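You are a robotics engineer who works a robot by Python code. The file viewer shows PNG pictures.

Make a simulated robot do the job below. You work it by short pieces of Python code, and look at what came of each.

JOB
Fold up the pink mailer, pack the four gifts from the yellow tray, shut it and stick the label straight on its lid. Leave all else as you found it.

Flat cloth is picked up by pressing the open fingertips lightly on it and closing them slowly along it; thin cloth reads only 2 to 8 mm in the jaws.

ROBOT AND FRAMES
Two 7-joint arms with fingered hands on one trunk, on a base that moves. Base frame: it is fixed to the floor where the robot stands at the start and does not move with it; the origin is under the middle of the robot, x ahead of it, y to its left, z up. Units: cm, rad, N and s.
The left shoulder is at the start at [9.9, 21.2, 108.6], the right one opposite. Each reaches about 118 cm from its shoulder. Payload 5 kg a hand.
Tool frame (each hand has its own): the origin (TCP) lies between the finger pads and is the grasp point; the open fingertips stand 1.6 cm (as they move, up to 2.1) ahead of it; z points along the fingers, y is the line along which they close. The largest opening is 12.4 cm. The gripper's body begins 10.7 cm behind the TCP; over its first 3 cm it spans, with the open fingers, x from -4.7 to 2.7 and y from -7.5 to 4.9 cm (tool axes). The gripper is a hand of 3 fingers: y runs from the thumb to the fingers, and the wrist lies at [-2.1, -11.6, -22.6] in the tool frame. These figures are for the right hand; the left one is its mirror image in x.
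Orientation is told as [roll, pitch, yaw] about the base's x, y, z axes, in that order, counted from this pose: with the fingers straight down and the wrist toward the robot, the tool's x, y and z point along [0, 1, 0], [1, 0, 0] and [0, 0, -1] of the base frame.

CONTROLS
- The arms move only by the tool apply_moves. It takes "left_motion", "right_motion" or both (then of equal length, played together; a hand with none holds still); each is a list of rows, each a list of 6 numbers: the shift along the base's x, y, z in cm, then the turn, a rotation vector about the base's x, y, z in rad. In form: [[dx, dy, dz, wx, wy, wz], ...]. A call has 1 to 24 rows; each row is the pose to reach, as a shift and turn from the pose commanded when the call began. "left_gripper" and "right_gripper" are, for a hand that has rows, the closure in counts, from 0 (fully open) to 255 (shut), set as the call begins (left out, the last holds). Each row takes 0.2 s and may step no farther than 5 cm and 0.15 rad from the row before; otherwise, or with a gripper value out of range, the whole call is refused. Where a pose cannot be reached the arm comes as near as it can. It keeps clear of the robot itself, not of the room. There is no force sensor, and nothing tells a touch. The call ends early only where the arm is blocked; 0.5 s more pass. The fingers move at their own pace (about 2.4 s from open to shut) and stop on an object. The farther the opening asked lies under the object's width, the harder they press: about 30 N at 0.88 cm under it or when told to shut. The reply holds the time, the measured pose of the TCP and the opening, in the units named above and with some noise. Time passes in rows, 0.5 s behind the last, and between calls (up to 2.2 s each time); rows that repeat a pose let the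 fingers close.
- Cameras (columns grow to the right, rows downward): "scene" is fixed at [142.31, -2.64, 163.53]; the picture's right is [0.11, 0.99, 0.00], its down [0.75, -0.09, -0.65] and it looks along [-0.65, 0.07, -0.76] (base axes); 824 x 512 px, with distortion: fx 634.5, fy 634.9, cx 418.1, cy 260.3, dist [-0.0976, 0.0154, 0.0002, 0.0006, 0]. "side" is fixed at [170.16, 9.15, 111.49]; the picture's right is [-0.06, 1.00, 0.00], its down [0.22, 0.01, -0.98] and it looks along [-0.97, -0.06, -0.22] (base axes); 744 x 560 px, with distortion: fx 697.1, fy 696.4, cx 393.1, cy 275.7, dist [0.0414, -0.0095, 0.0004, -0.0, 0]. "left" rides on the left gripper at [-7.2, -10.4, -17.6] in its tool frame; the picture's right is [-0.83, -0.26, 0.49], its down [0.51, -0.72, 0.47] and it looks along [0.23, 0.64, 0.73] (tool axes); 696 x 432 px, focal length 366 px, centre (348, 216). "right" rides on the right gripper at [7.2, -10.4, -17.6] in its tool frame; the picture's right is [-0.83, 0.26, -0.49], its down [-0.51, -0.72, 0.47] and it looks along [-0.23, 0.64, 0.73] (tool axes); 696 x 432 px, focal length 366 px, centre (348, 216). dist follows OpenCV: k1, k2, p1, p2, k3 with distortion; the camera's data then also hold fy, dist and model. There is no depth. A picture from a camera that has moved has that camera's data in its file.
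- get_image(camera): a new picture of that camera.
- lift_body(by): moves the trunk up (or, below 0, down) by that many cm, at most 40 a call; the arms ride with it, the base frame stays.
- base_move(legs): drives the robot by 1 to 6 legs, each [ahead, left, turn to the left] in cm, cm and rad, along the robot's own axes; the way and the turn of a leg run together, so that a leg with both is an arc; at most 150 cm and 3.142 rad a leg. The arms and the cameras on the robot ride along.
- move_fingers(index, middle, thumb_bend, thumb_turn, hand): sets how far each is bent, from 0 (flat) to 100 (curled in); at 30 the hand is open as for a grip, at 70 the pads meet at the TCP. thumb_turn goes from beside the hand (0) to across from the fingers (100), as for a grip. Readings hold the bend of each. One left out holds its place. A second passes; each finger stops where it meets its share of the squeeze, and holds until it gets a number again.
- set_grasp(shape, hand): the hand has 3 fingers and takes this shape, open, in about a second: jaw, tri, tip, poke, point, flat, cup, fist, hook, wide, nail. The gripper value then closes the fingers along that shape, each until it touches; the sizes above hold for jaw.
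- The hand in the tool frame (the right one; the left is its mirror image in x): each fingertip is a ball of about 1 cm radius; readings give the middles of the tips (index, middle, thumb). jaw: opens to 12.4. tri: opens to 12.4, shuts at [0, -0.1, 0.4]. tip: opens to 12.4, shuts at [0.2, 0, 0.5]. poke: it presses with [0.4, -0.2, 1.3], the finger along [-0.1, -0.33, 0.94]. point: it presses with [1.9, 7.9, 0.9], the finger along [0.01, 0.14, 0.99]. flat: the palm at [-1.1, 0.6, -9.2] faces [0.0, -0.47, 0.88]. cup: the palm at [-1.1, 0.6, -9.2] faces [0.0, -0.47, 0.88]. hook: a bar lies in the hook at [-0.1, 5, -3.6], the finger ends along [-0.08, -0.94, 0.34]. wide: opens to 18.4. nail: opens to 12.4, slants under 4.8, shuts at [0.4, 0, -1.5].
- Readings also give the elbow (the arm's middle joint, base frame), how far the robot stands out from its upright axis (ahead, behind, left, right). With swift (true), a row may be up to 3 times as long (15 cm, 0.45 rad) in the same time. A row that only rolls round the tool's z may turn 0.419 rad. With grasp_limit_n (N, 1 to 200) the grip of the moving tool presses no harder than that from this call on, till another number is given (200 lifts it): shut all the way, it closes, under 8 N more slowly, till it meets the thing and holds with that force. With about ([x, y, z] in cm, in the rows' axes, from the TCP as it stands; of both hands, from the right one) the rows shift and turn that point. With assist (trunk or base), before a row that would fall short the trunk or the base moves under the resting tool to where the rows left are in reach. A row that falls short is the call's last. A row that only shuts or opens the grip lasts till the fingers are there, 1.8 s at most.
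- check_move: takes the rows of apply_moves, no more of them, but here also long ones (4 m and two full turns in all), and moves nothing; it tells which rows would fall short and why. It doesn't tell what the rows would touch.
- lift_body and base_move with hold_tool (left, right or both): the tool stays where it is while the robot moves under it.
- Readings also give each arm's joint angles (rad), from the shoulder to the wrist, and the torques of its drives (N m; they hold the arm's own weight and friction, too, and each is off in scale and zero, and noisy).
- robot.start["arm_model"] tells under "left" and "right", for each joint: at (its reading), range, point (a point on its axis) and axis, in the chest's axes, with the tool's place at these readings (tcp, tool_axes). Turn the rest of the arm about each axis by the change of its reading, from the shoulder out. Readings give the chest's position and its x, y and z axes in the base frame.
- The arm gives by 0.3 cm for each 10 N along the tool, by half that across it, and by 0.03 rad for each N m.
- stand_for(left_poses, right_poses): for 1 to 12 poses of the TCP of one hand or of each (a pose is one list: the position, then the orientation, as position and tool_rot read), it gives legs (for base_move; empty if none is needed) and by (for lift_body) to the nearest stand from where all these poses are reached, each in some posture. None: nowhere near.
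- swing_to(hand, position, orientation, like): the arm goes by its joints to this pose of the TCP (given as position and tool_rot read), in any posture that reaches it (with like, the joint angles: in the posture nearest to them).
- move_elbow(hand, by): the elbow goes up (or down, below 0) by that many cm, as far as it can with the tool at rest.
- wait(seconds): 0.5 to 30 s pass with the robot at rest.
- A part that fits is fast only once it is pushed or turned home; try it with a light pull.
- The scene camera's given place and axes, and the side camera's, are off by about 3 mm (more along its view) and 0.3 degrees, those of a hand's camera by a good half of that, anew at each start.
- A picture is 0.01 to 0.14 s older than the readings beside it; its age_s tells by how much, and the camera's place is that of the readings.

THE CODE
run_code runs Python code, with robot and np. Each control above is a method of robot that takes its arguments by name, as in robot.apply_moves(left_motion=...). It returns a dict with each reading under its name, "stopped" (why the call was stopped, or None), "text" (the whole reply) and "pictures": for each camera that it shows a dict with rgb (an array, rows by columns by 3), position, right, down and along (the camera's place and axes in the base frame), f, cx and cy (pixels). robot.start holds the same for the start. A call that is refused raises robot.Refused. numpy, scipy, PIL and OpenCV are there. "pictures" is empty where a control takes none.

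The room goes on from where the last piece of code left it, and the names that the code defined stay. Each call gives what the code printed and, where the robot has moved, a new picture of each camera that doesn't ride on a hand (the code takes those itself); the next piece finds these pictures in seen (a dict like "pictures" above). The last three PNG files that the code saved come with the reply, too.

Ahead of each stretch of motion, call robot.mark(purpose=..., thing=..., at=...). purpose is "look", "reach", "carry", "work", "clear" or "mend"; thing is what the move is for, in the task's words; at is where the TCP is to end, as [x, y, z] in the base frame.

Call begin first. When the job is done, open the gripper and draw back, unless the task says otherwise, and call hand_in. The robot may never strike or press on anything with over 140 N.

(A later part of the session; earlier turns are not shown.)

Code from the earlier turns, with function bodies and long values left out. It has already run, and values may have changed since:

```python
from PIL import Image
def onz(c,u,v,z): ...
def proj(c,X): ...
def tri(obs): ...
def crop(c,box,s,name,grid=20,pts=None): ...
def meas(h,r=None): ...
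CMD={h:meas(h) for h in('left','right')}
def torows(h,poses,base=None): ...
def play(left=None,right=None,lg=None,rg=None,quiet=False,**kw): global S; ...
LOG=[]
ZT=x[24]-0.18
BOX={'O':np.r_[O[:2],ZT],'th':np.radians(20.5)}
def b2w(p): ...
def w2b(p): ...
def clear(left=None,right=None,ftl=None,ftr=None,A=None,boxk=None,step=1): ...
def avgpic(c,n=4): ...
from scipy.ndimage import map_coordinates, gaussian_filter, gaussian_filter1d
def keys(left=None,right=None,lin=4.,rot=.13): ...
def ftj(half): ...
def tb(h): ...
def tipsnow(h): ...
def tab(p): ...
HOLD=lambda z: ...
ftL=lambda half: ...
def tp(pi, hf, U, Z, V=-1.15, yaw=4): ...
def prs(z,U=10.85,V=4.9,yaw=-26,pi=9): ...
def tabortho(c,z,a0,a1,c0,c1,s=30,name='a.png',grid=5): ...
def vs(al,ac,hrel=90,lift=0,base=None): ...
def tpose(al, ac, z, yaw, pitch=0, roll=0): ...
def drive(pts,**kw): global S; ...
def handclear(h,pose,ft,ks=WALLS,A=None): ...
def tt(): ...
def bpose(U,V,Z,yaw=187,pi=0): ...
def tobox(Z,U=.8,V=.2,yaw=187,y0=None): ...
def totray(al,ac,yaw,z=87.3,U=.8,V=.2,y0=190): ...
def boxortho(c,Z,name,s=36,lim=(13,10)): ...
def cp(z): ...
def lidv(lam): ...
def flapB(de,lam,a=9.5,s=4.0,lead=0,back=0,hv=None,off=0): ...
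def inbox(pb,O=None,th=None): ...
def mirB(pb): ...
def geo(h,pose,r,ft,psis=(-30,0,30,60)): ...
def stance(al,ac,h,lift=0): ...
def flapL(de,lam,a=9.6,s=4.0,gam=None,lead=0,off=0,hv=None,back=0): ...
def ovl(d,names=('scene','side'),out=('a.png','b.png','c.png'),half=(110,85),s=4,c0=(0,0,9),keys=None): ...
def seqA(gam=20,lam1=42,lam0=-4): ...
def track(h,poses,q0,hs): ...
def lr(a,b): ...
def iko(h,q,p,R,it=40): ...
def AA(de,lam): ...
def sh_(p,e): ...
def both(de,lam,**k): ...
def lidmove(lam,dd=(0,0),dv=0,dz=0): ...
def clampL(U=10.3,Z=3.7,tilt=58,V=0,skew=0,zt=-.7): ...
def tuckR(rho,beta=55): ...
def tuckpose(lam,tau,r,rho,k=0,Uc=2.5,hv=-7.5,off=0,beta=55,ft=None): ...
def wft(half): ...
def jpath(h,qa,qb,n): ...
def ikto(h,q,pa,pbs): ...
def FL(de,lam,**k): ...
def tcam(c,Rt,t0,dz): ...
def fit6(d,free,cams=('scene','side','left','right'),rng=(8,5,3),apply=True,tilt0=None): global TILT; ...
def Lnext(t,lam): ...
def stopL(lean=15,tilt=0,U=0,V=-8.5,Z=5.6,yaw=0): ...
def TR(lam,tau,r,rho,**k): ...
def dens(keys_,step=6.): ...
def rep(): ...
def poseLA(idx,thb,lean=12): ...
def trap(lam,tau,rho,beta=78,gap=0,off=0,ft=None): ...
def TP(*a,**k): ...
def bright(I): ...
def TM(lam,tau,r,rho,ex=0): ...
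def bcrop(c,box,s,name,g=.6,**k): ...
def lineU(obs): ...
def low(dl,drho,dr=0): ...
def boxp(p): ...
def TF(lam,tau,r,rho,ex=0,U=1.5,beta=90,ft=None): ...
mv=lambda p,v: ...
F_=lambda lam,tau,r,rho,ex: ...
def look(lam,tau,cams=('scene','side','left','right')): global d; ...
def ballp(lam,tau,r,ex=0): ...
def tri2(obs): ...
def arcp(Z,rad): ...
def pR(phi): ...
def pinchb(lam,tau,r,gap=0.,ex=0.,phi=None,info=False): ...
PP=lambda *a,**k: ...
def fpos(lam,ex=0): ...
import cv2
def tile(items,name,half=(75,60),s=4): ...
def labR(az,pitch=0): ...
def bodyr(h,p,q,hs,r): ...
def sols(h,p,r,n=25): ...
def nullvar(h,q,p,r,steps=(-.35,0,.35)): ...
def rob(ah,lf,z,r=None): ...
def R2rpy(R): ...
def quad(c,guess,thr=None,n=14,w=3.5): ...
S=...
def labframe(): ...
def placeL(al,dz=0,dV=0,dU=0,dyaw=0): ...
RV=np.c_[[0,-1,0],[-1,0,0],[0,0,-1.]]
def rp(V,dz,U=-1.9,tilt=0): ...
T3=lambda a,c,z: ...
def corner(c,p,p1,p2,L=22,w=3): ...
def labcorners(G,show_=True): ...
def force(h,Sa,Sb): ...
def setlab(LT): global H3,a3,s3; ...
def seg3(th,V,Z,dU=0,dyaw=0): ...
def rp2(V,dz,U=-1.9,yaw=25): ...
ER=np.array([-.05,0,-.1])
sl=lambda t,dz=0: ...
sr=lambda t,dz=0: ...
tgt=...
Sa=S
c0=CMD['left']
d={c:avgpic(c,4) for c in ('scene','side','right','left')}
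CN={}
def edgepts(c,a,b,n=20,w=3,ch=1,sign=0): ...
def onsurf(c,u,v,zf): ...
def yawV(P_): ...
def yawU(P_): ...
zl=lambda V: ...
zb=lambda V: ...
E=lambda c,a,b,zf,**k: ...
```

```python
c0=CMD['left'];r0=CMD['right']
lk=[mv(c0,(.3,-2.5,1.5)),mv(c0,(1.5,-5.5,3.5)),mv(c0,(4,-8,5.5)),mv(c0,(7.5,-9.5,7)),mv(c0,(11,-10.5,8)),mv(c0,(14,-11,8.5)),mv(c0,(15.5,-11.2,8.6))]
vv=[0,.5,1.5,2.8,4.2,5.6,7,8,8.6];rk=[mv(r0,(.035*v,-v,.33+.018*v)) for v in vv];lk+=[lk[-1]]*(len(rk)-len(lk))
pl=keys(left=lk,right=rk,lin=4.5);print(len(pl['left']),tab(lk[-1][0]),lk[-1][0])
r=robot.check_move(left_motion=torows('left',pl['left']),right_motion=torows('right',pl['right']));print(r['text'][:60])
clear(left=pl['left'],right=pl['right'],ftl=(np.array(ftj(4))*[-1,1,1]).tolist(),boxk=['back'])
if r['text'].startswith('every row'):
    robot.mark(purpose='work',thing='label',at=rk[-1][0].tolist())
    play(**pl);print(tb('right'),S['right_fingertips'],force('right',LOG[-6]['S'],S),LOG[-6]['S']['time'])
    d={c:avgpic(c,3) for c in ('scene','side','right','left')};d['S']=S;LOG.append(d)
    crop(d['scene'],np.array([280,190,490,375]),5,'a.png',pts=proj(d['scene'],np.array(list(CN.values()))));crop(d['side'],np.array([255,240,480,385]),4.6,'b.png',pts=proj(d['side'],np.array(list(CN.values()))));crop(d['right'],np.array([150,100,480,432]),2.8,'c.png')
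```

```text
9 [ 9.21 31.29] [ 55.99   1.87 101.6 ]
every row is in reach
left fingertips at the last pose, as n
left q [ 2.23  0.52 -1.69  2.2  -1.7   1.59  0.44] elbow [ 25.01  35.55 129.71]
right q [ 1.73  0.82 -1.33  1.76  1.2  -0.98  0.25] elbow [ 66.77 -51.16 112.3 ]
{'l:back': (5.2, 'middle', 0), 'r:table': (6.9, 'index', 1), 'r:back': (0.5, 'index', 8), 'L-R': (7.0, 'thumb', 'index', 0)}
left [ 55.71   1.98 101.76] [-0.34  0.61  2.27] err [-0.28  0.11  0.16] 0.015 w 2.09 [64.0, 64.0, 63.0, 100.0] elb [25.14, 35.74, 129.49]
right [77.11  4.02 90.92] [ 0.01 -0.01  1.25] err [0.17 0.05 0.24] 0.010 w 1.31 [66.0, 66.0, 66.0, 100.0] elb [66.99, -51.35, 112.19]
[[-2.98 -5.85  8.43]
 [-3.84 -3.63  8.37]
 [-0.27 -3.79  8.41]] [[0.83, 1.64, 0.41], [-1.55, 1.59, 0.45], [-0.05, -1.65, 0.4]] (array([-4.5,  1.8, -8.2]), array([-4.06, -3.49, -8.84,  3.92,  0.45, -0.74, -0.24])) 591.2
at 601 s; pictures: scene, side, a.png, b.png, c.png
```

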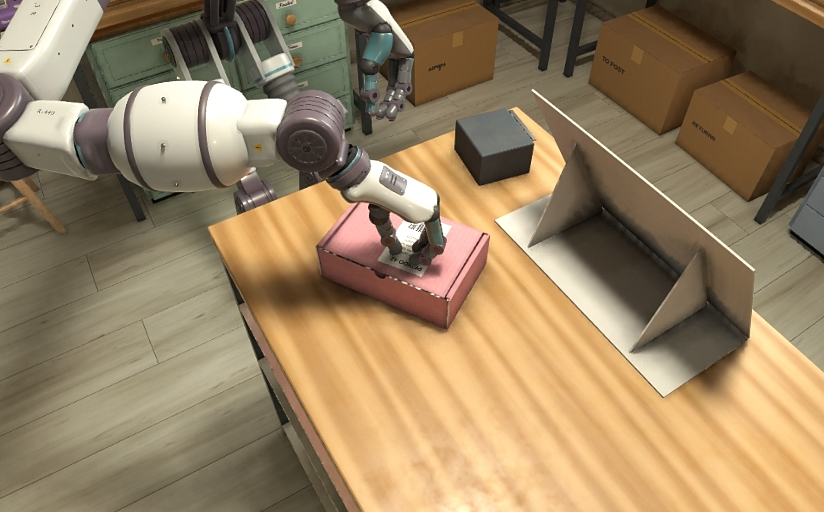

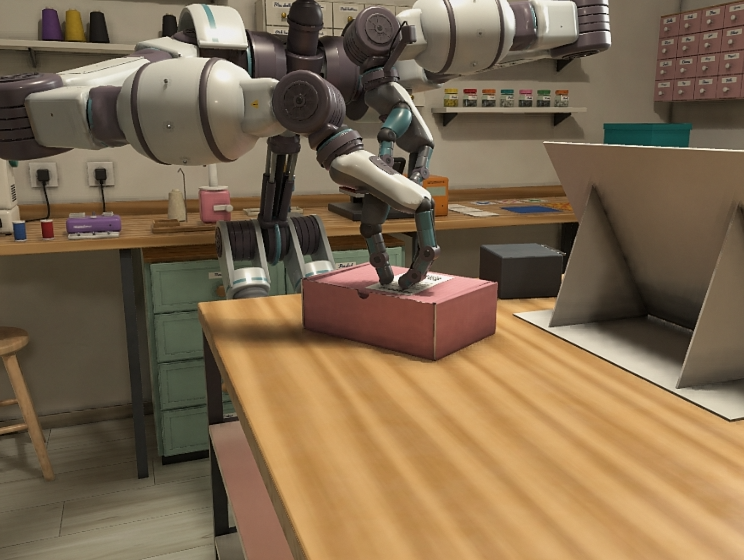

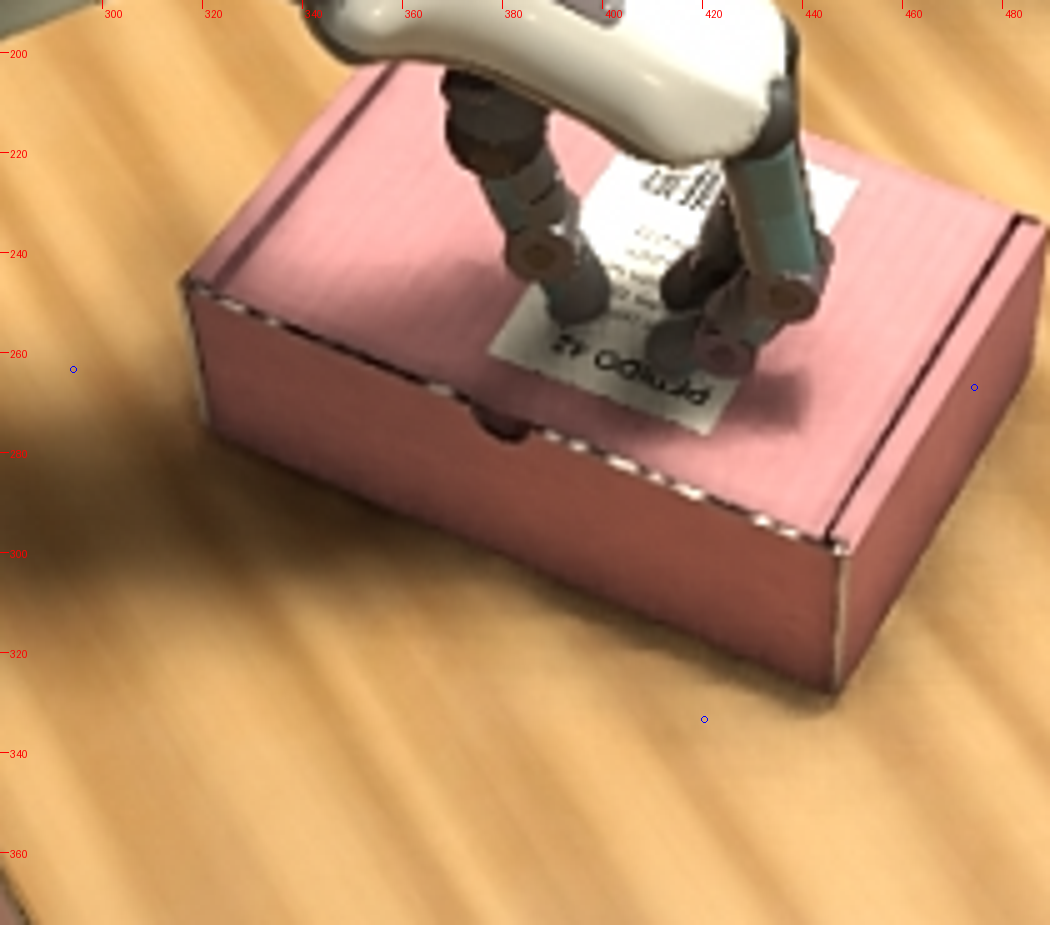

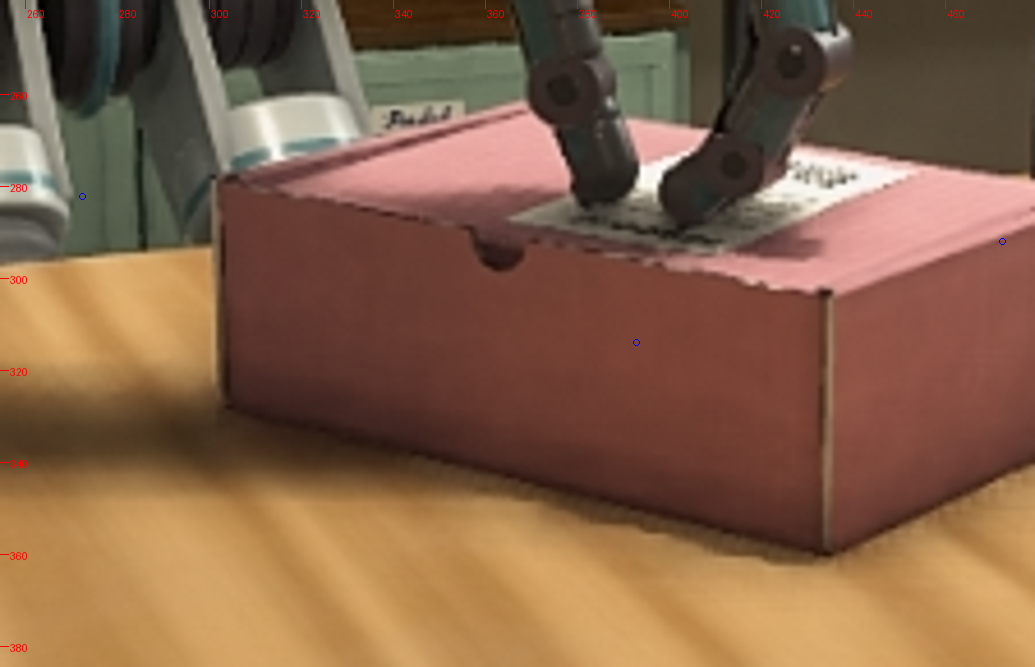

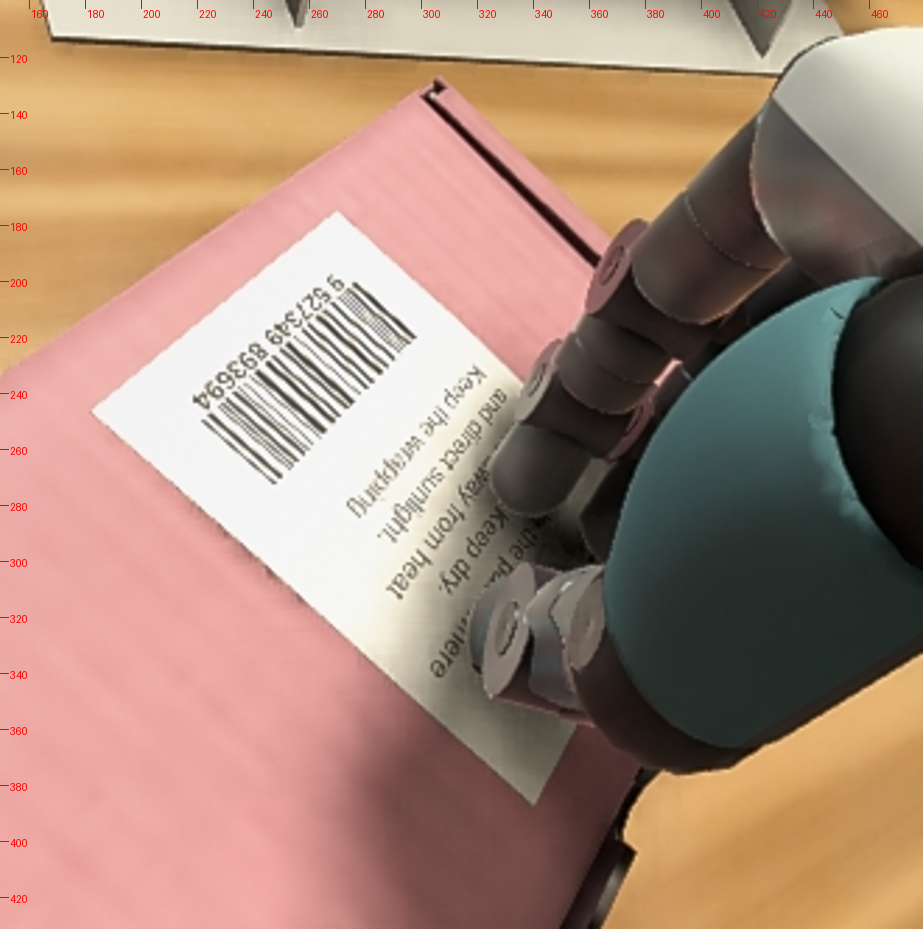

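```python
d={c:avgpic(c,5) for c in ('scene','side','right','left')};d['S']=S;LOG.append(d)
CN={}
for nm,o in dict(ff=[('scene',315.3,246.2),('side',300.8,277.5)],fn=[('scene',448.3,300),('side',434.5,303.3)],bn=[('scene',489.5,234.5),('side',497.5,282.3),('right',305.5,127)]).items():
    X,e=tri([(d[c],u,v) for c,u,v in o]);CN[nm]=X;print(nm,w2b(X).round(2),e)
v=CN['ff']-CN['fn'];v2=CN['fn']-CN['bn'];print(np.degrees(np.arctan2(v[1],v[0])),np.degrees(np.arctan2(v2[1],v2[0]))-90)
BOX['th']=np.radians((np.degrees(np.arctan2(v[1],v[0]))*2+np.degrees(np.arctan2(v2[1],v2[0]))-90)/3);BOX['O']=np.r_[((CN['ff']+CN['bn'])/2)[:2],ZT]
print({k:w2b(x).round(2) for k,x in CN.items()},tab(BOX['O']))
zl=lambda V:np.interp(V,[-7.4,7.1],[7.47,7.2])
print('R label long',yawV(E('right',(187,250),(335,382),zl)),yawV(E('right',(273,178),(332,236),zl)),'\nR label short',yawU(E('right',(186,243),(266,178),zl)),'\nR back edge',yawU(E('right',(152,231),(295,135),zb)),'\nR gap',yawV(E('right',(305,136),(360,190),zb,sign=1)))
print('S label front',yawU(E('scene',(380,261.3),(419,275.3),zl,w=2)),'S gap',yawV(E('scene',(482,235),(447,294),zb,sign=1,w=2)),'S gap2',yawV(E('scene',(357,204),(324,244),zb,sign=1,w=2)))
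def orth(c,z=7.35,s=40):
    U,V=np.meshgrid(np.linspace(13,-13,26*s),np.linspace(-9,9,18*s));Pw=b2w(np.c_[U.ravel(),V.ravel(),np.full(U.size,z)]);uv=proj(c,Pw).astype('f4').reshape(*U.shape,2)
    return cv2.remap(c['rgb'],uv[...,0],uv[...,1],cv2.INTER_CUBIC)
Image.fromarray(orth(d['right'])).save('a.png');Image.fromarray(orth(d['scene'])).save('b.png');Image.fromarray(orth(d['left'])).save('c.png');print(tb('right'))
```

```text
ff [11.16  2.2   7.58] [0.02, 0.02]
fn [-11.84  -0.42   7.47] [0.01, 0.01]
bn [-10.36 -15.5    7.33] [0.04, 0.1, 0.06]
-123.96863298558495 -124.87246564583685
{'ff': array([11.65,  7.64,  7.58]), 'fn': array([-11.49,   7.51,   7.47]), 'bn': array([-11.65,  -7.64,   7.34])} [26.4  25.49]
R label long (np.float64(1.12), [[2.2, -5.73, 7.44], [1.98, 4.96, 7.24]]) (np.float64(1.3), [[-5.48, -5.97, 7.44], [-5.58, -0.41, 7.34]]) 
R label short (np.float64(1.63), [[1.92, -6.06, 7.45], [-5.03, -6.27, 7.45]]) 
R back edge (np.float64(-0.05), [[2.68, -7.61, 7.45], [-9.97, -7.58, 7.45]]) 
R gap (np.float64(-1.02), [[-10.54, -7.0, 7.45], [-10.44, -1.12, 7.45]])
S label front (np.float64(2.1), [[1.2, 5.45, 7.23], [-5.45, 5.18, 7.24]]) S gap (np.float64(0.37), [[-10.64, -6.83, 7.45], [-10.74, 6.56, 7.45]]) S gap2 (np.float64(0.69), [[10.79, -3.69, 7.45], [10.65, 6.57, 7.45]])
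[[-3.27  1.16  8.43]
 [-3.89  3.46  8.37]
 [-0.36  2.91  8.41]]
at 601 s; pictures: a.png, b.png, c.png
```

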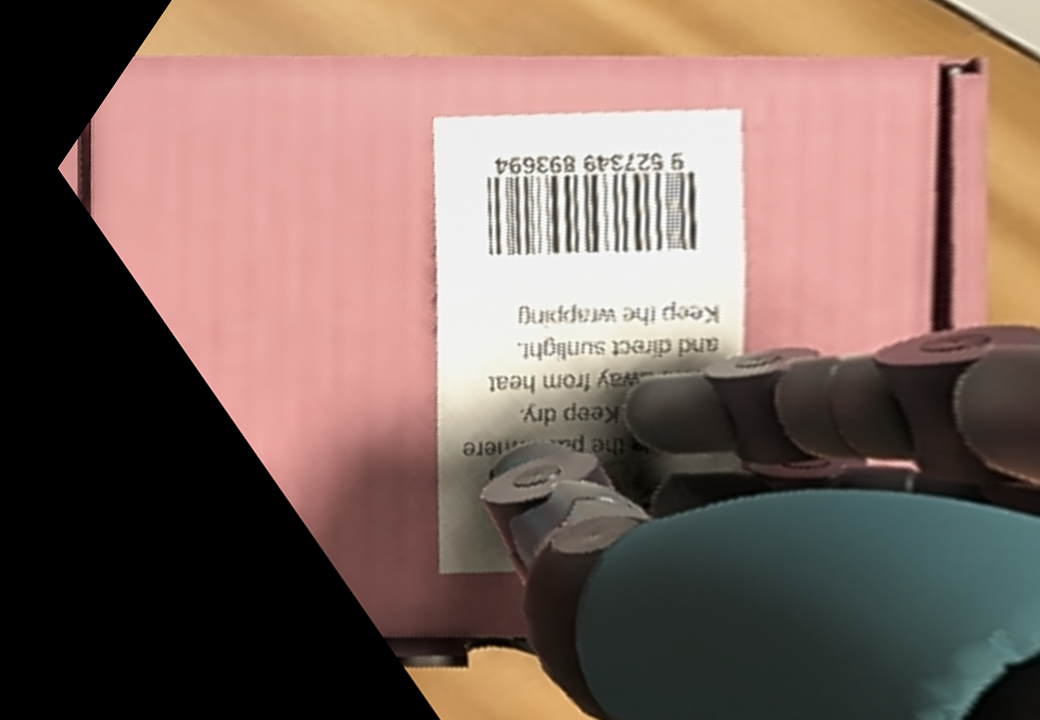

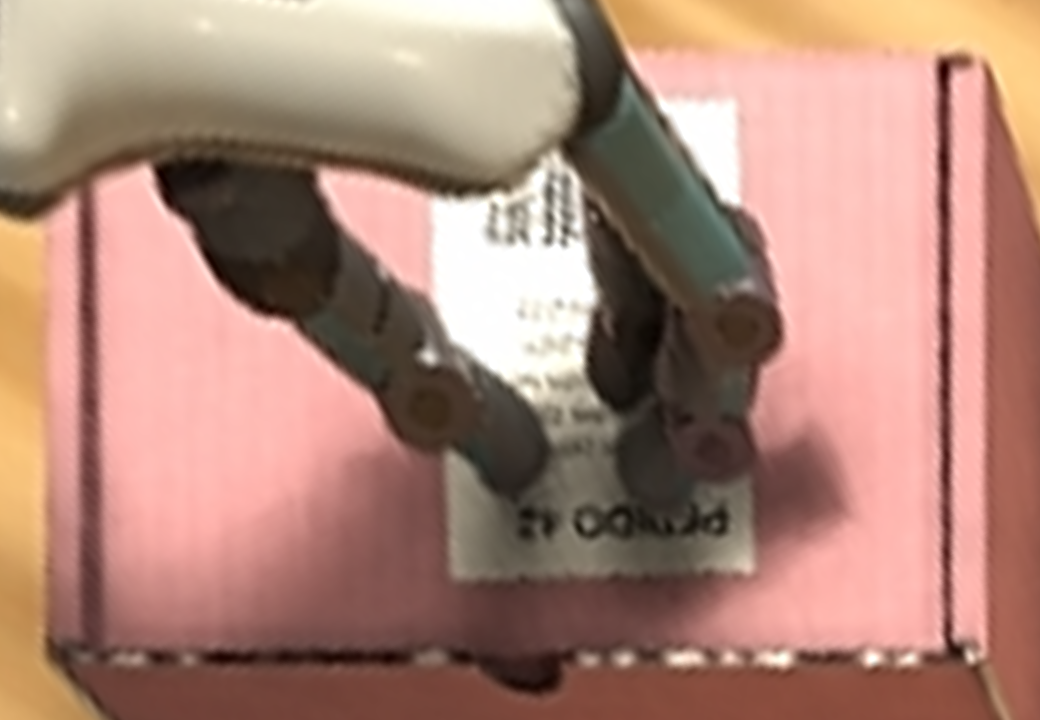

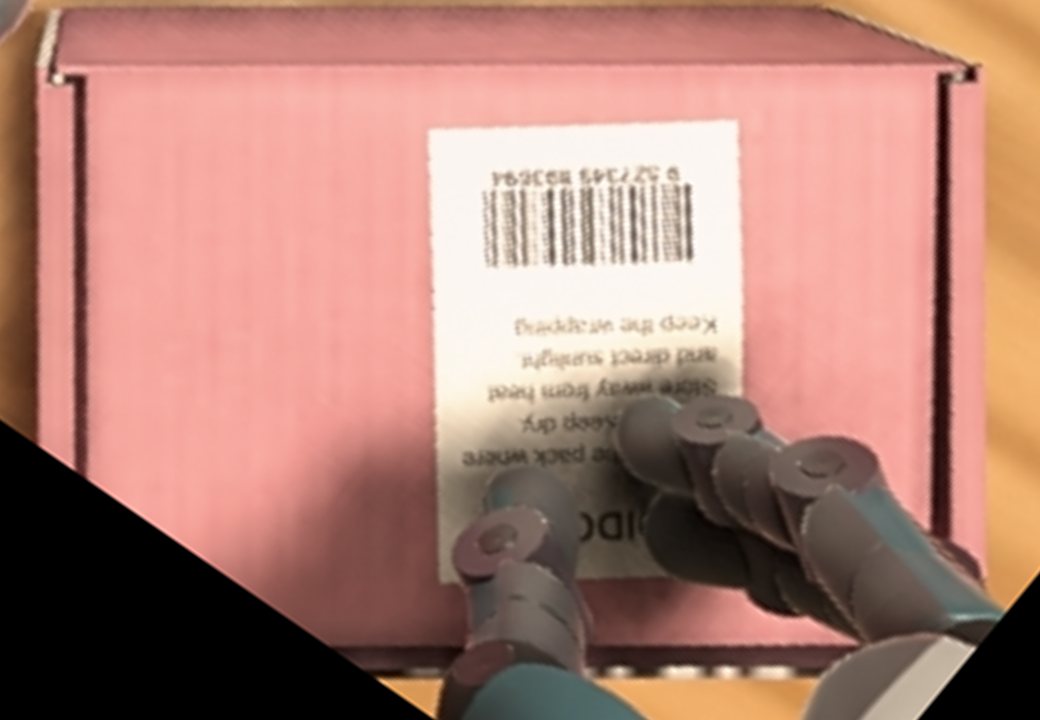

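```python
print(ER, RV)
print(boxp(CMD['right']))
d={c:avgpic(c,4) for c in ('scene','side','left','right')}
Image.fromarray(d['scene']['rgb']).resize((1648,1024),Image.BICUBIC).save('a.png')
Image.fromarray(np.vstack([d['left']['rgb'],d['right']['rgb']])).resize((1044,1296),Image.BICUBIC).save('b.png')
Image.fromarray(np.vstack([orth(d['scene'],s=30),orth(d['left'],s=30)])).save('c.png')
```

```text
[-0.05  0.   -0.1 ] [[ 0. -1.  0.]
 [-1.  0.  0.]
 [ 0.  0. -1.]]
(array([-1.79,  2.29,  8.59]), array([[ 0.27, -0.96,  0.  ],
       [-0.96, -0.27,  0.  ],
       [ 0.  ,  0.  , -1.  ]]))
at 601 s; pictures: a.png, b.png, c.png
```

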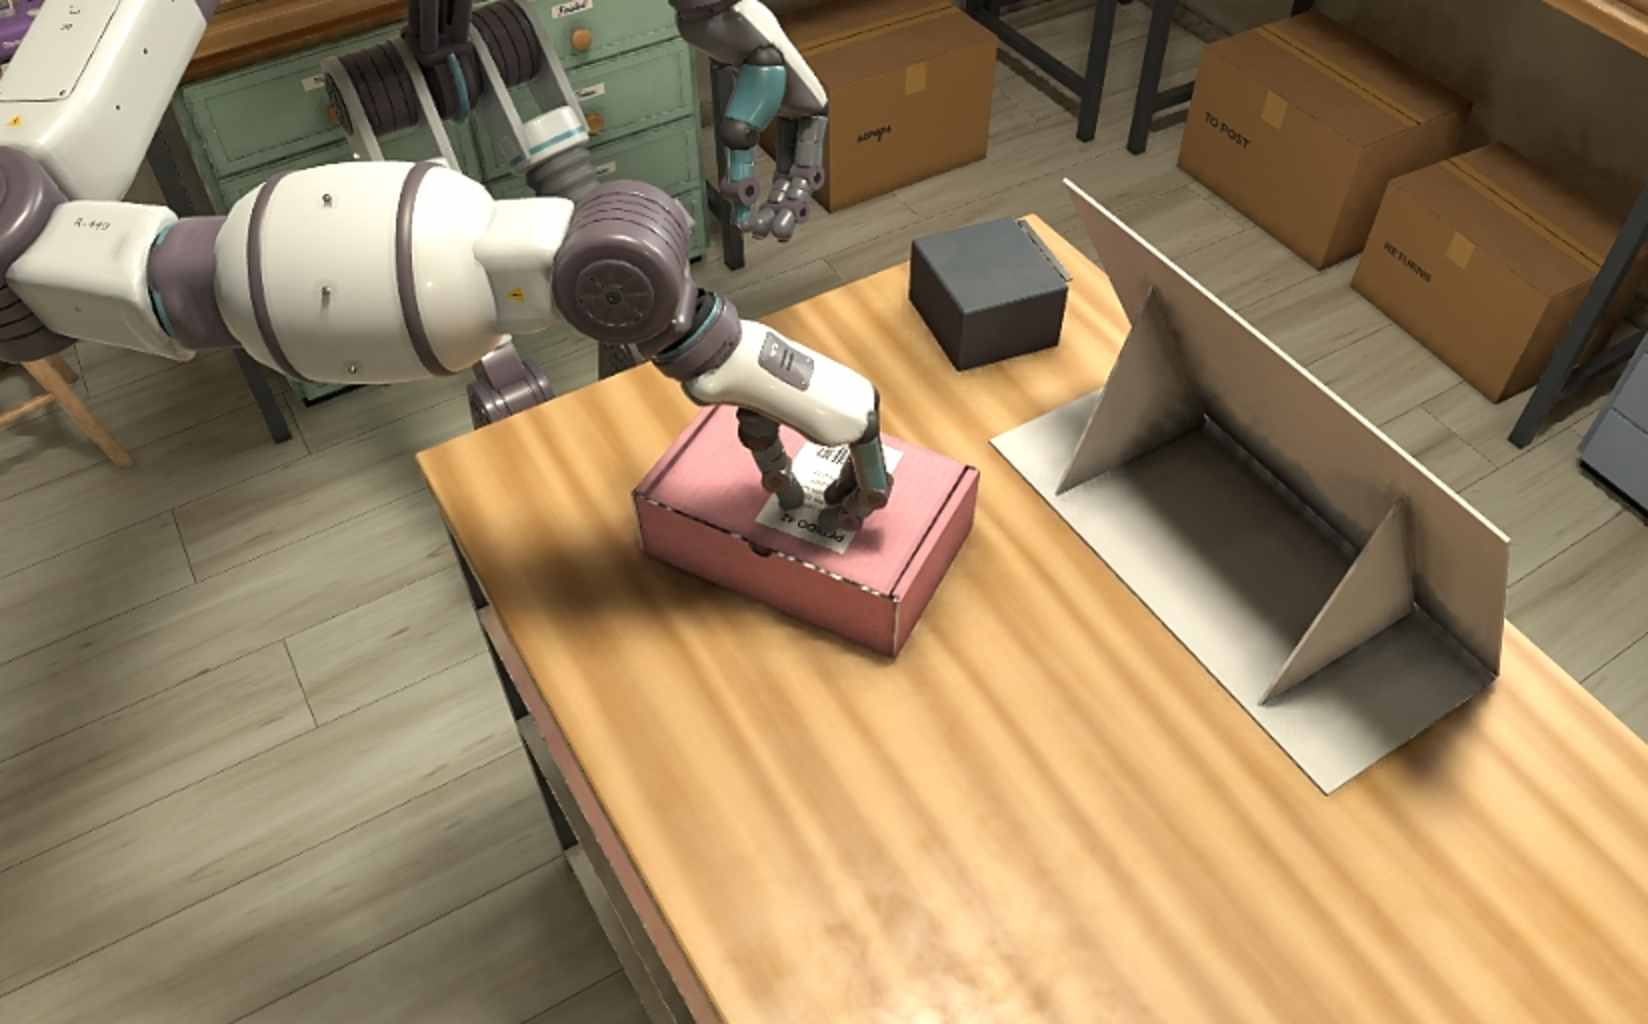

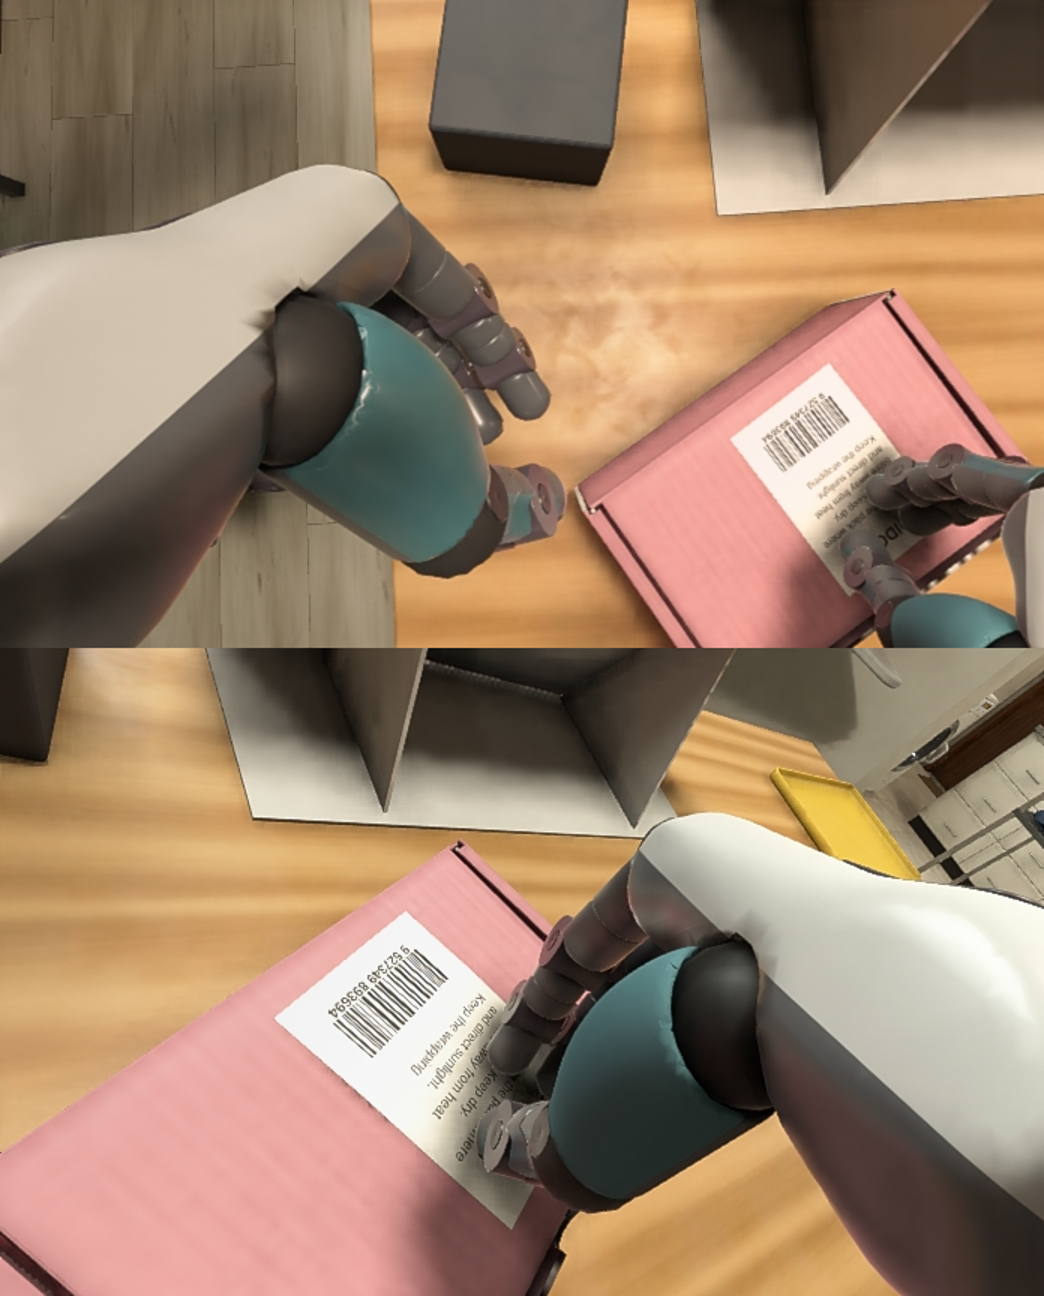

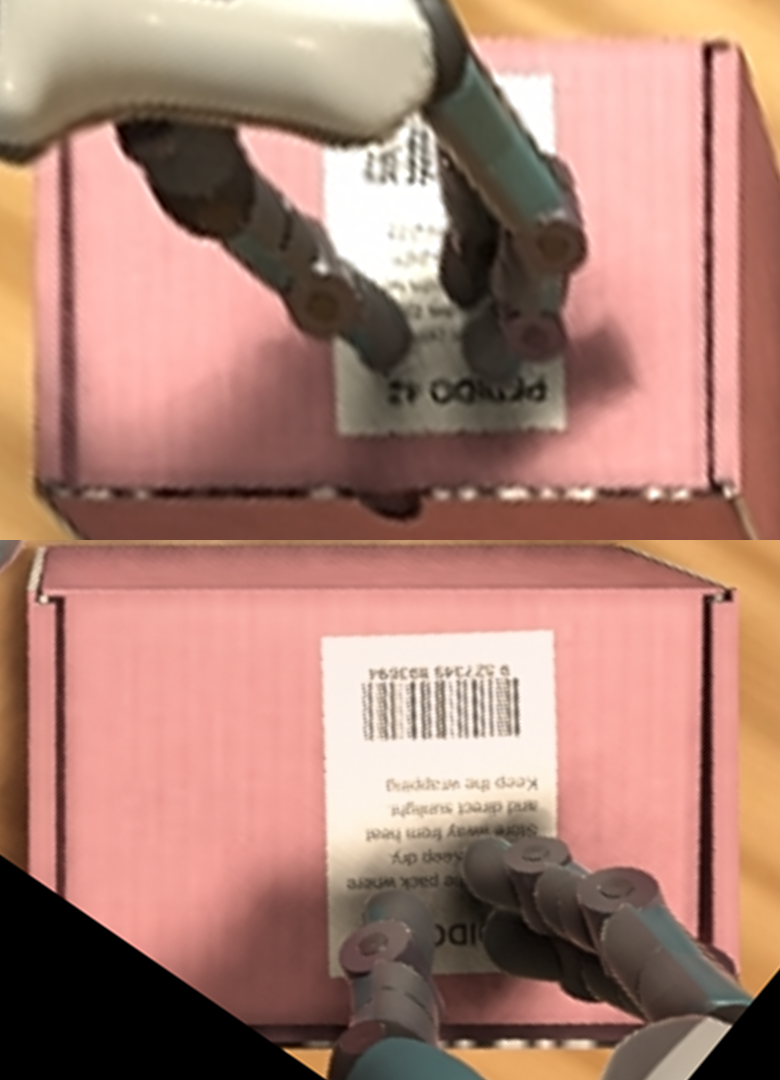

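```python
k1=[rp2(2.25,0.4,U=-1.8,yaw=16),rp2(1.6,1.3,U=-1.7,yaw=16),rp2(0.2,1.3,U=-1.4,yaw=16),rp2(-0.35,0.5,U=-1.3,yaw=16),rp2(-0.35,-0.1,U=-1.3,yaw=16),rp2(-0.35,-0.5,U=-1.3,yaw=16),rp2(-0.35,-0.5,U=-1.3,yaw=16)]
k2=[rp2(-0.35,0.5,U=-1.3,yaw=16),rp2(-1.2,1.5,U=-1.3,yaw=16),rp2(-3.4,1.5,U=-1.3,yaw=16),rp2(-4.1,0.6,U=-1.3,yaw=16),rp2(-4.1,0.0,U=-1.3,yaw=16),rp2(-4.1,-0.45,U=-1.3,yaw=16),rp2(-4.1,-0.45,U=-1.3,yaw=16)]
pl=keys(right=k1+k2)
clear(**pl)
r=robot.check_move(right_motion=torows('right',pl['right']));print(r['text'][:300])
print(tb('right'))
```

```text
right q [ 1.72  0.77 -1.34  1.85  1.1  -1.02  0.39] elbow [ 67.05 -48.68 111.36]
{'r:table': (6.9, 'middle', 5), 'L-R': (3.2, 'thumb', 'cam', 12)}
every row is in reach
right fingertips at the last pose, as now bent (base frame): [[71.0, 8.9, 89.9], [73.4, 8.1, 89.9], [70.9, 5.5, 90.0]]
[[-3.27  1.16  8.43]
 [-3.89  3.46  8.37]
 [-0.36  2.91  8.41]]
at 601 s; pictures: scene, side
```

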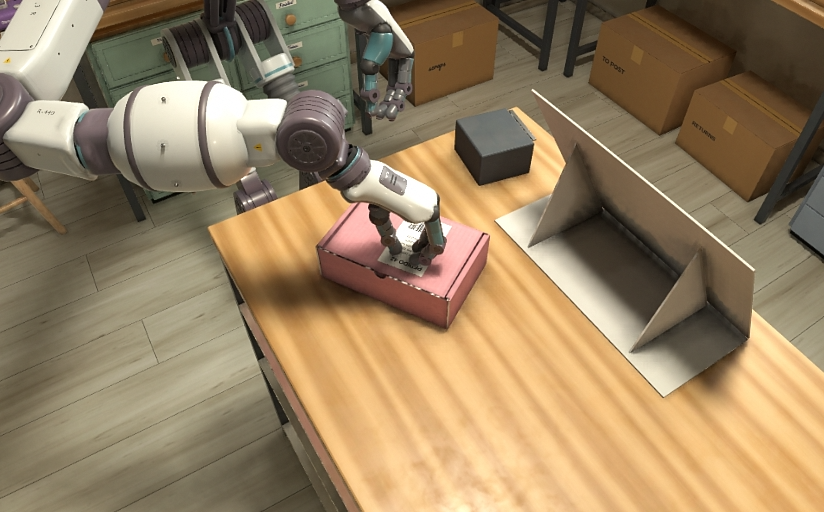

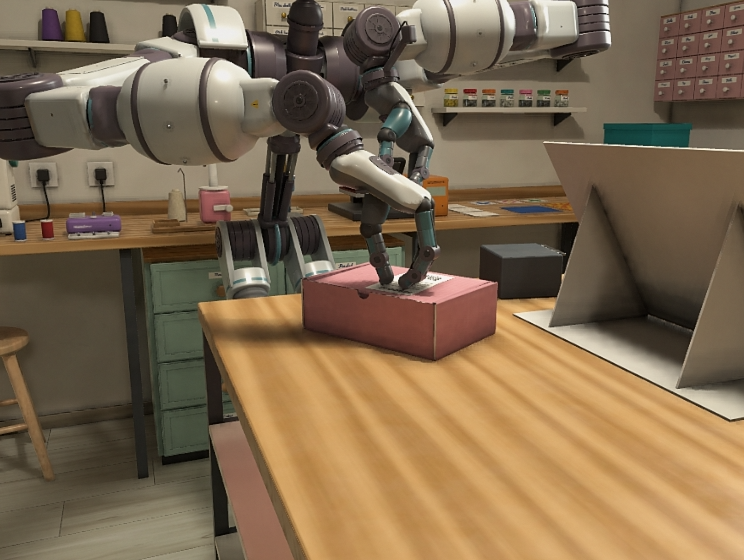

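```python
L0=CMD['left'];n=len(k1)
Lend=(L0[0]+np.array([-6.,7.,4.]),L0[1])
kl=[(L0[0]+(Lend[0]-L0[0])*s,L0[1]) for s in (.08,.24,.45,.66,.84,.96,1.)]
pl=keys(left=kl,right=k1)
clear(**pl)
r=robot.check_move(left_motion=torows('left',pl['left']),right_motion=torows('right',pl['right']));print(r['text'][:100])
if r['text'].startswith('every row'):
    robot.mark(purpose='work',thing='label (press its middle down on the lid)',at=[float(x) for x in k1[-1][0]])
    Sa=S
    play(**pl,lg=60)
    Sb=S
    print(force('right',Sa,Sb),tb('right'),boxp(meas('right'))[0])
    d={c:avgpic(c,2) for c in ('scene','right')}
    Image.fromarray(d['right']['rgb']).resize((1392,864),Image.BICUBIC).save('b.png')
    Image.fromarray(orth(d['scene'],s=30)).save('c.png')
```

```text
left q [ 2.29  0.75 -1.65  2.32 -1.64  1.62  0.33] elbow [ 15.32  40.28 131.13]
right q [ 1.72  0.81 -1.33  1.81  1.15 -1.    0.31] elbow [ 66.79 -50.47 111.77]
{'r:table': (6.9, 'middle', 5), 'L-R': (9.8, 'thumb', 'cam', 0)}
every row is in reach
left fingertips at the last pose, as now bent (base frame): [[49.5, 10.7, 104.
left [ 49.6    9.02 105.68] [-0.34  0.61  2.27] err [-0.39  0.15  0.08] 0.014 w 12.06 [32.0, 30.0, 30.0, 97.0] elb [15.03, 40.35, 131.01]
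right [74.5   5.04 91.12] [ 0.01 -0.    1.26] err [-0.03 -0.02  0.62] 0.008 w 1.36 [66.0, 66.0, 66.0, 100.0] elb [67.15, -50.33, 111.82]
(array([ 3. ,  1.3, -4.9]), array([-1.98,  1.16, -2.58, -2.67, -0.41, -0.17, -0.1 ])) [[-2.64 -1.58  8.62]
 [-3.26  0.72  8.57]
 [ 0.45  0.25  8.59]] [-1.3  -0.32  9.02]
at 603 s; pictures: scene, side, b.png, c.png
```

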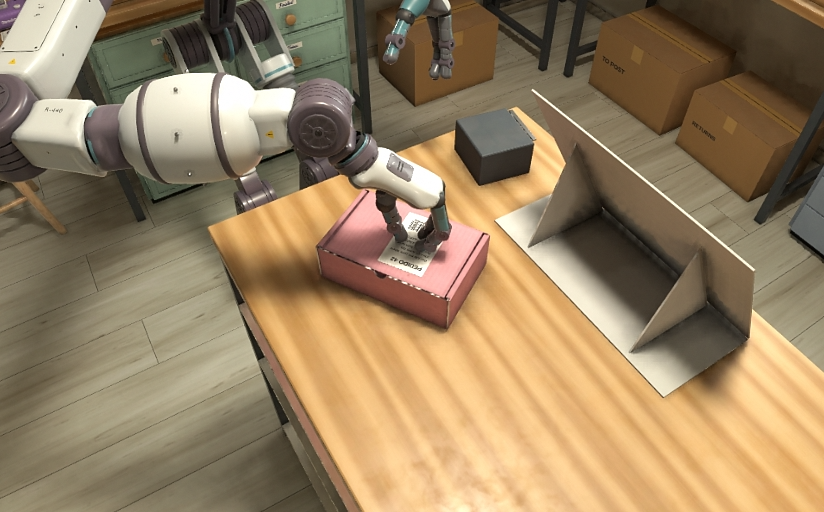

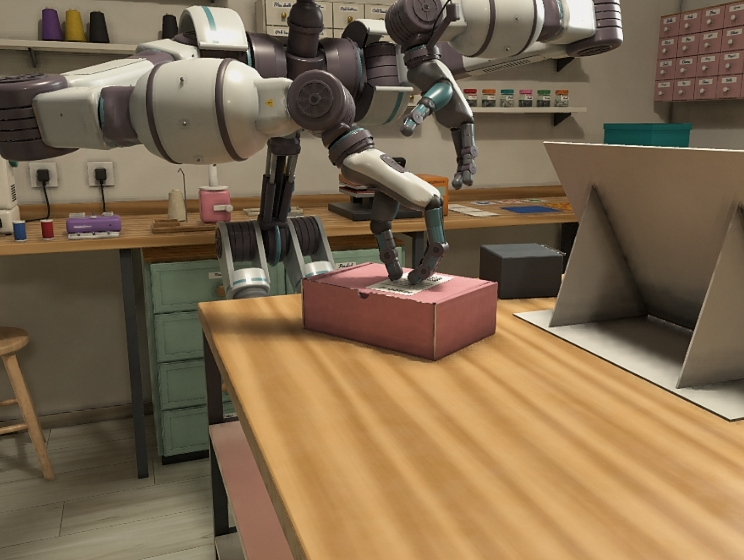

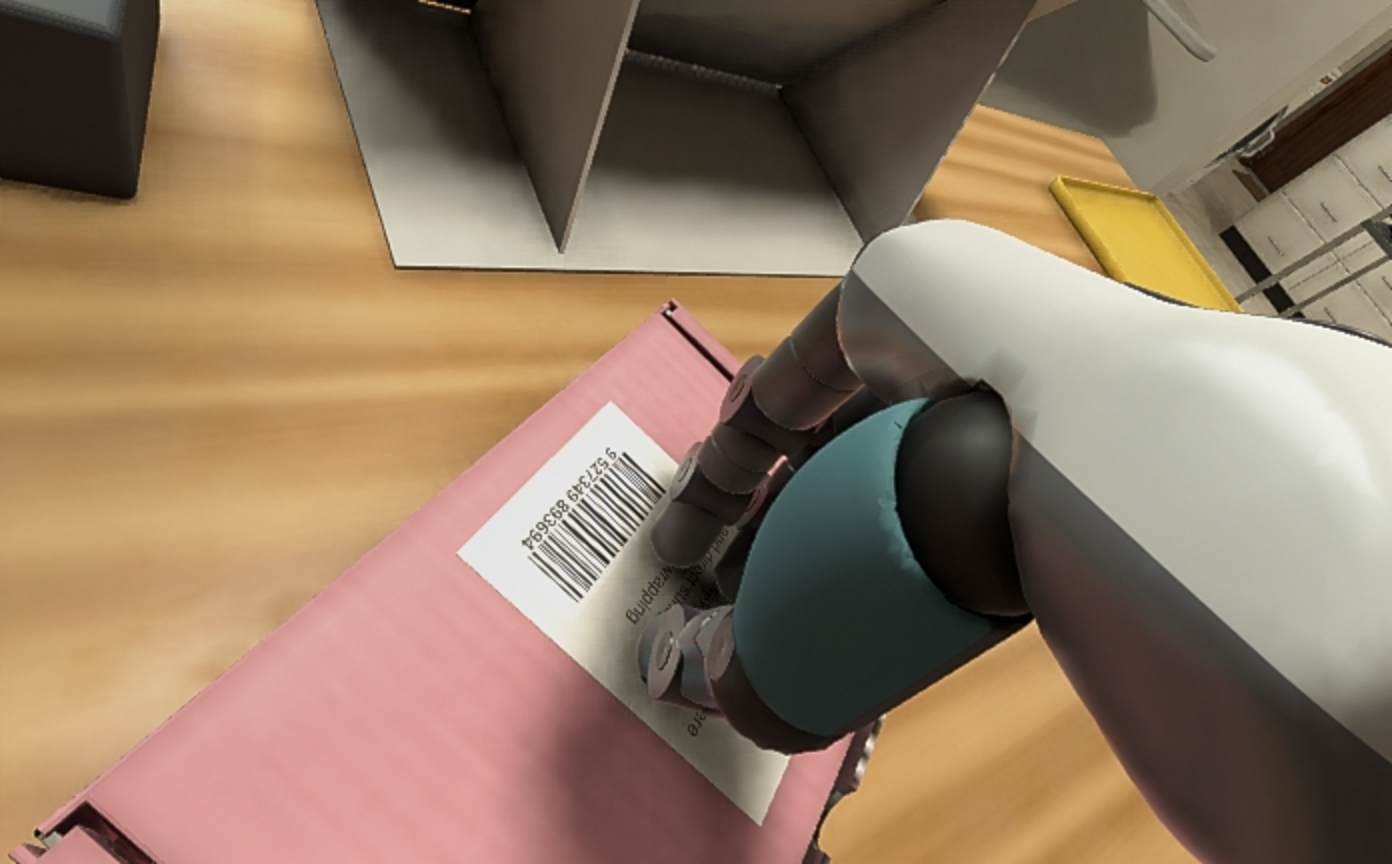

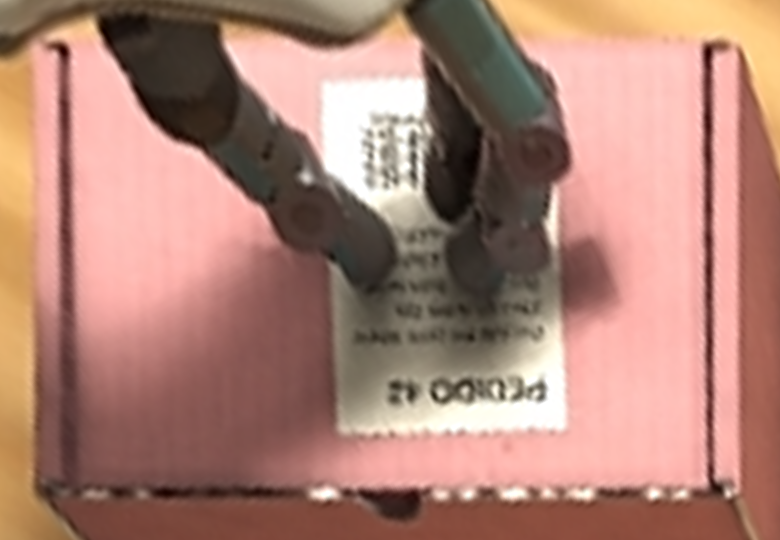

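```python
pl=keys(right=k2)
clear(**pl)
robot.mark(purpose='work',thing='label (press its back part down on the lid)',at=[float(x) for x in k2[-1][0]])
Sa=S
play(**pl)
Sb=S
print(force('right',Sa,Sb),tb('right'),boxp(meas('right'))[0])
d={c:avgpic(c,2) for c in ('scene','right','left')}
Image.fromarray(np.vstack([d['left']['rgb'],d['right']['rgb']])).resize((1044,1296),Image.BICUBIC).save('b.png')
Image.fromarray(orth(d['scene'],s=30)).save('c.png')
```

```text
right q [ 1.74  0.77 -1.35  1.85  1.11 -1.02  0.4 ] elbow [ 67.24 -48.7  111.4 ]
{'r:table': (7.0, 'middle', 6), 'L-R': (6.1, 'thumb', 'cam', 3)}
right [71.39  7.11 91.08] [ 0.01 -0.01  1.25] err [-0.04 -0.06  0.53] 0.010 w 1.29 [66.0, 66.0, 66.0, 100.0] elb [67.25, -48.93, 111.63]
(array([-0.7, -1. , -1.4]), array([-1.62,  0.68, -0.94,  0.19,  0.19, -0.27,  0.16])) [[-2.6  -5.31  8.59]
 [-3.22 -3.01  8.53]
 [ 0.49 -3.49  8.55]] [-1.26 -4.06  8.98]
at 605 s; pictures: scene, side, b.png, c.png
```

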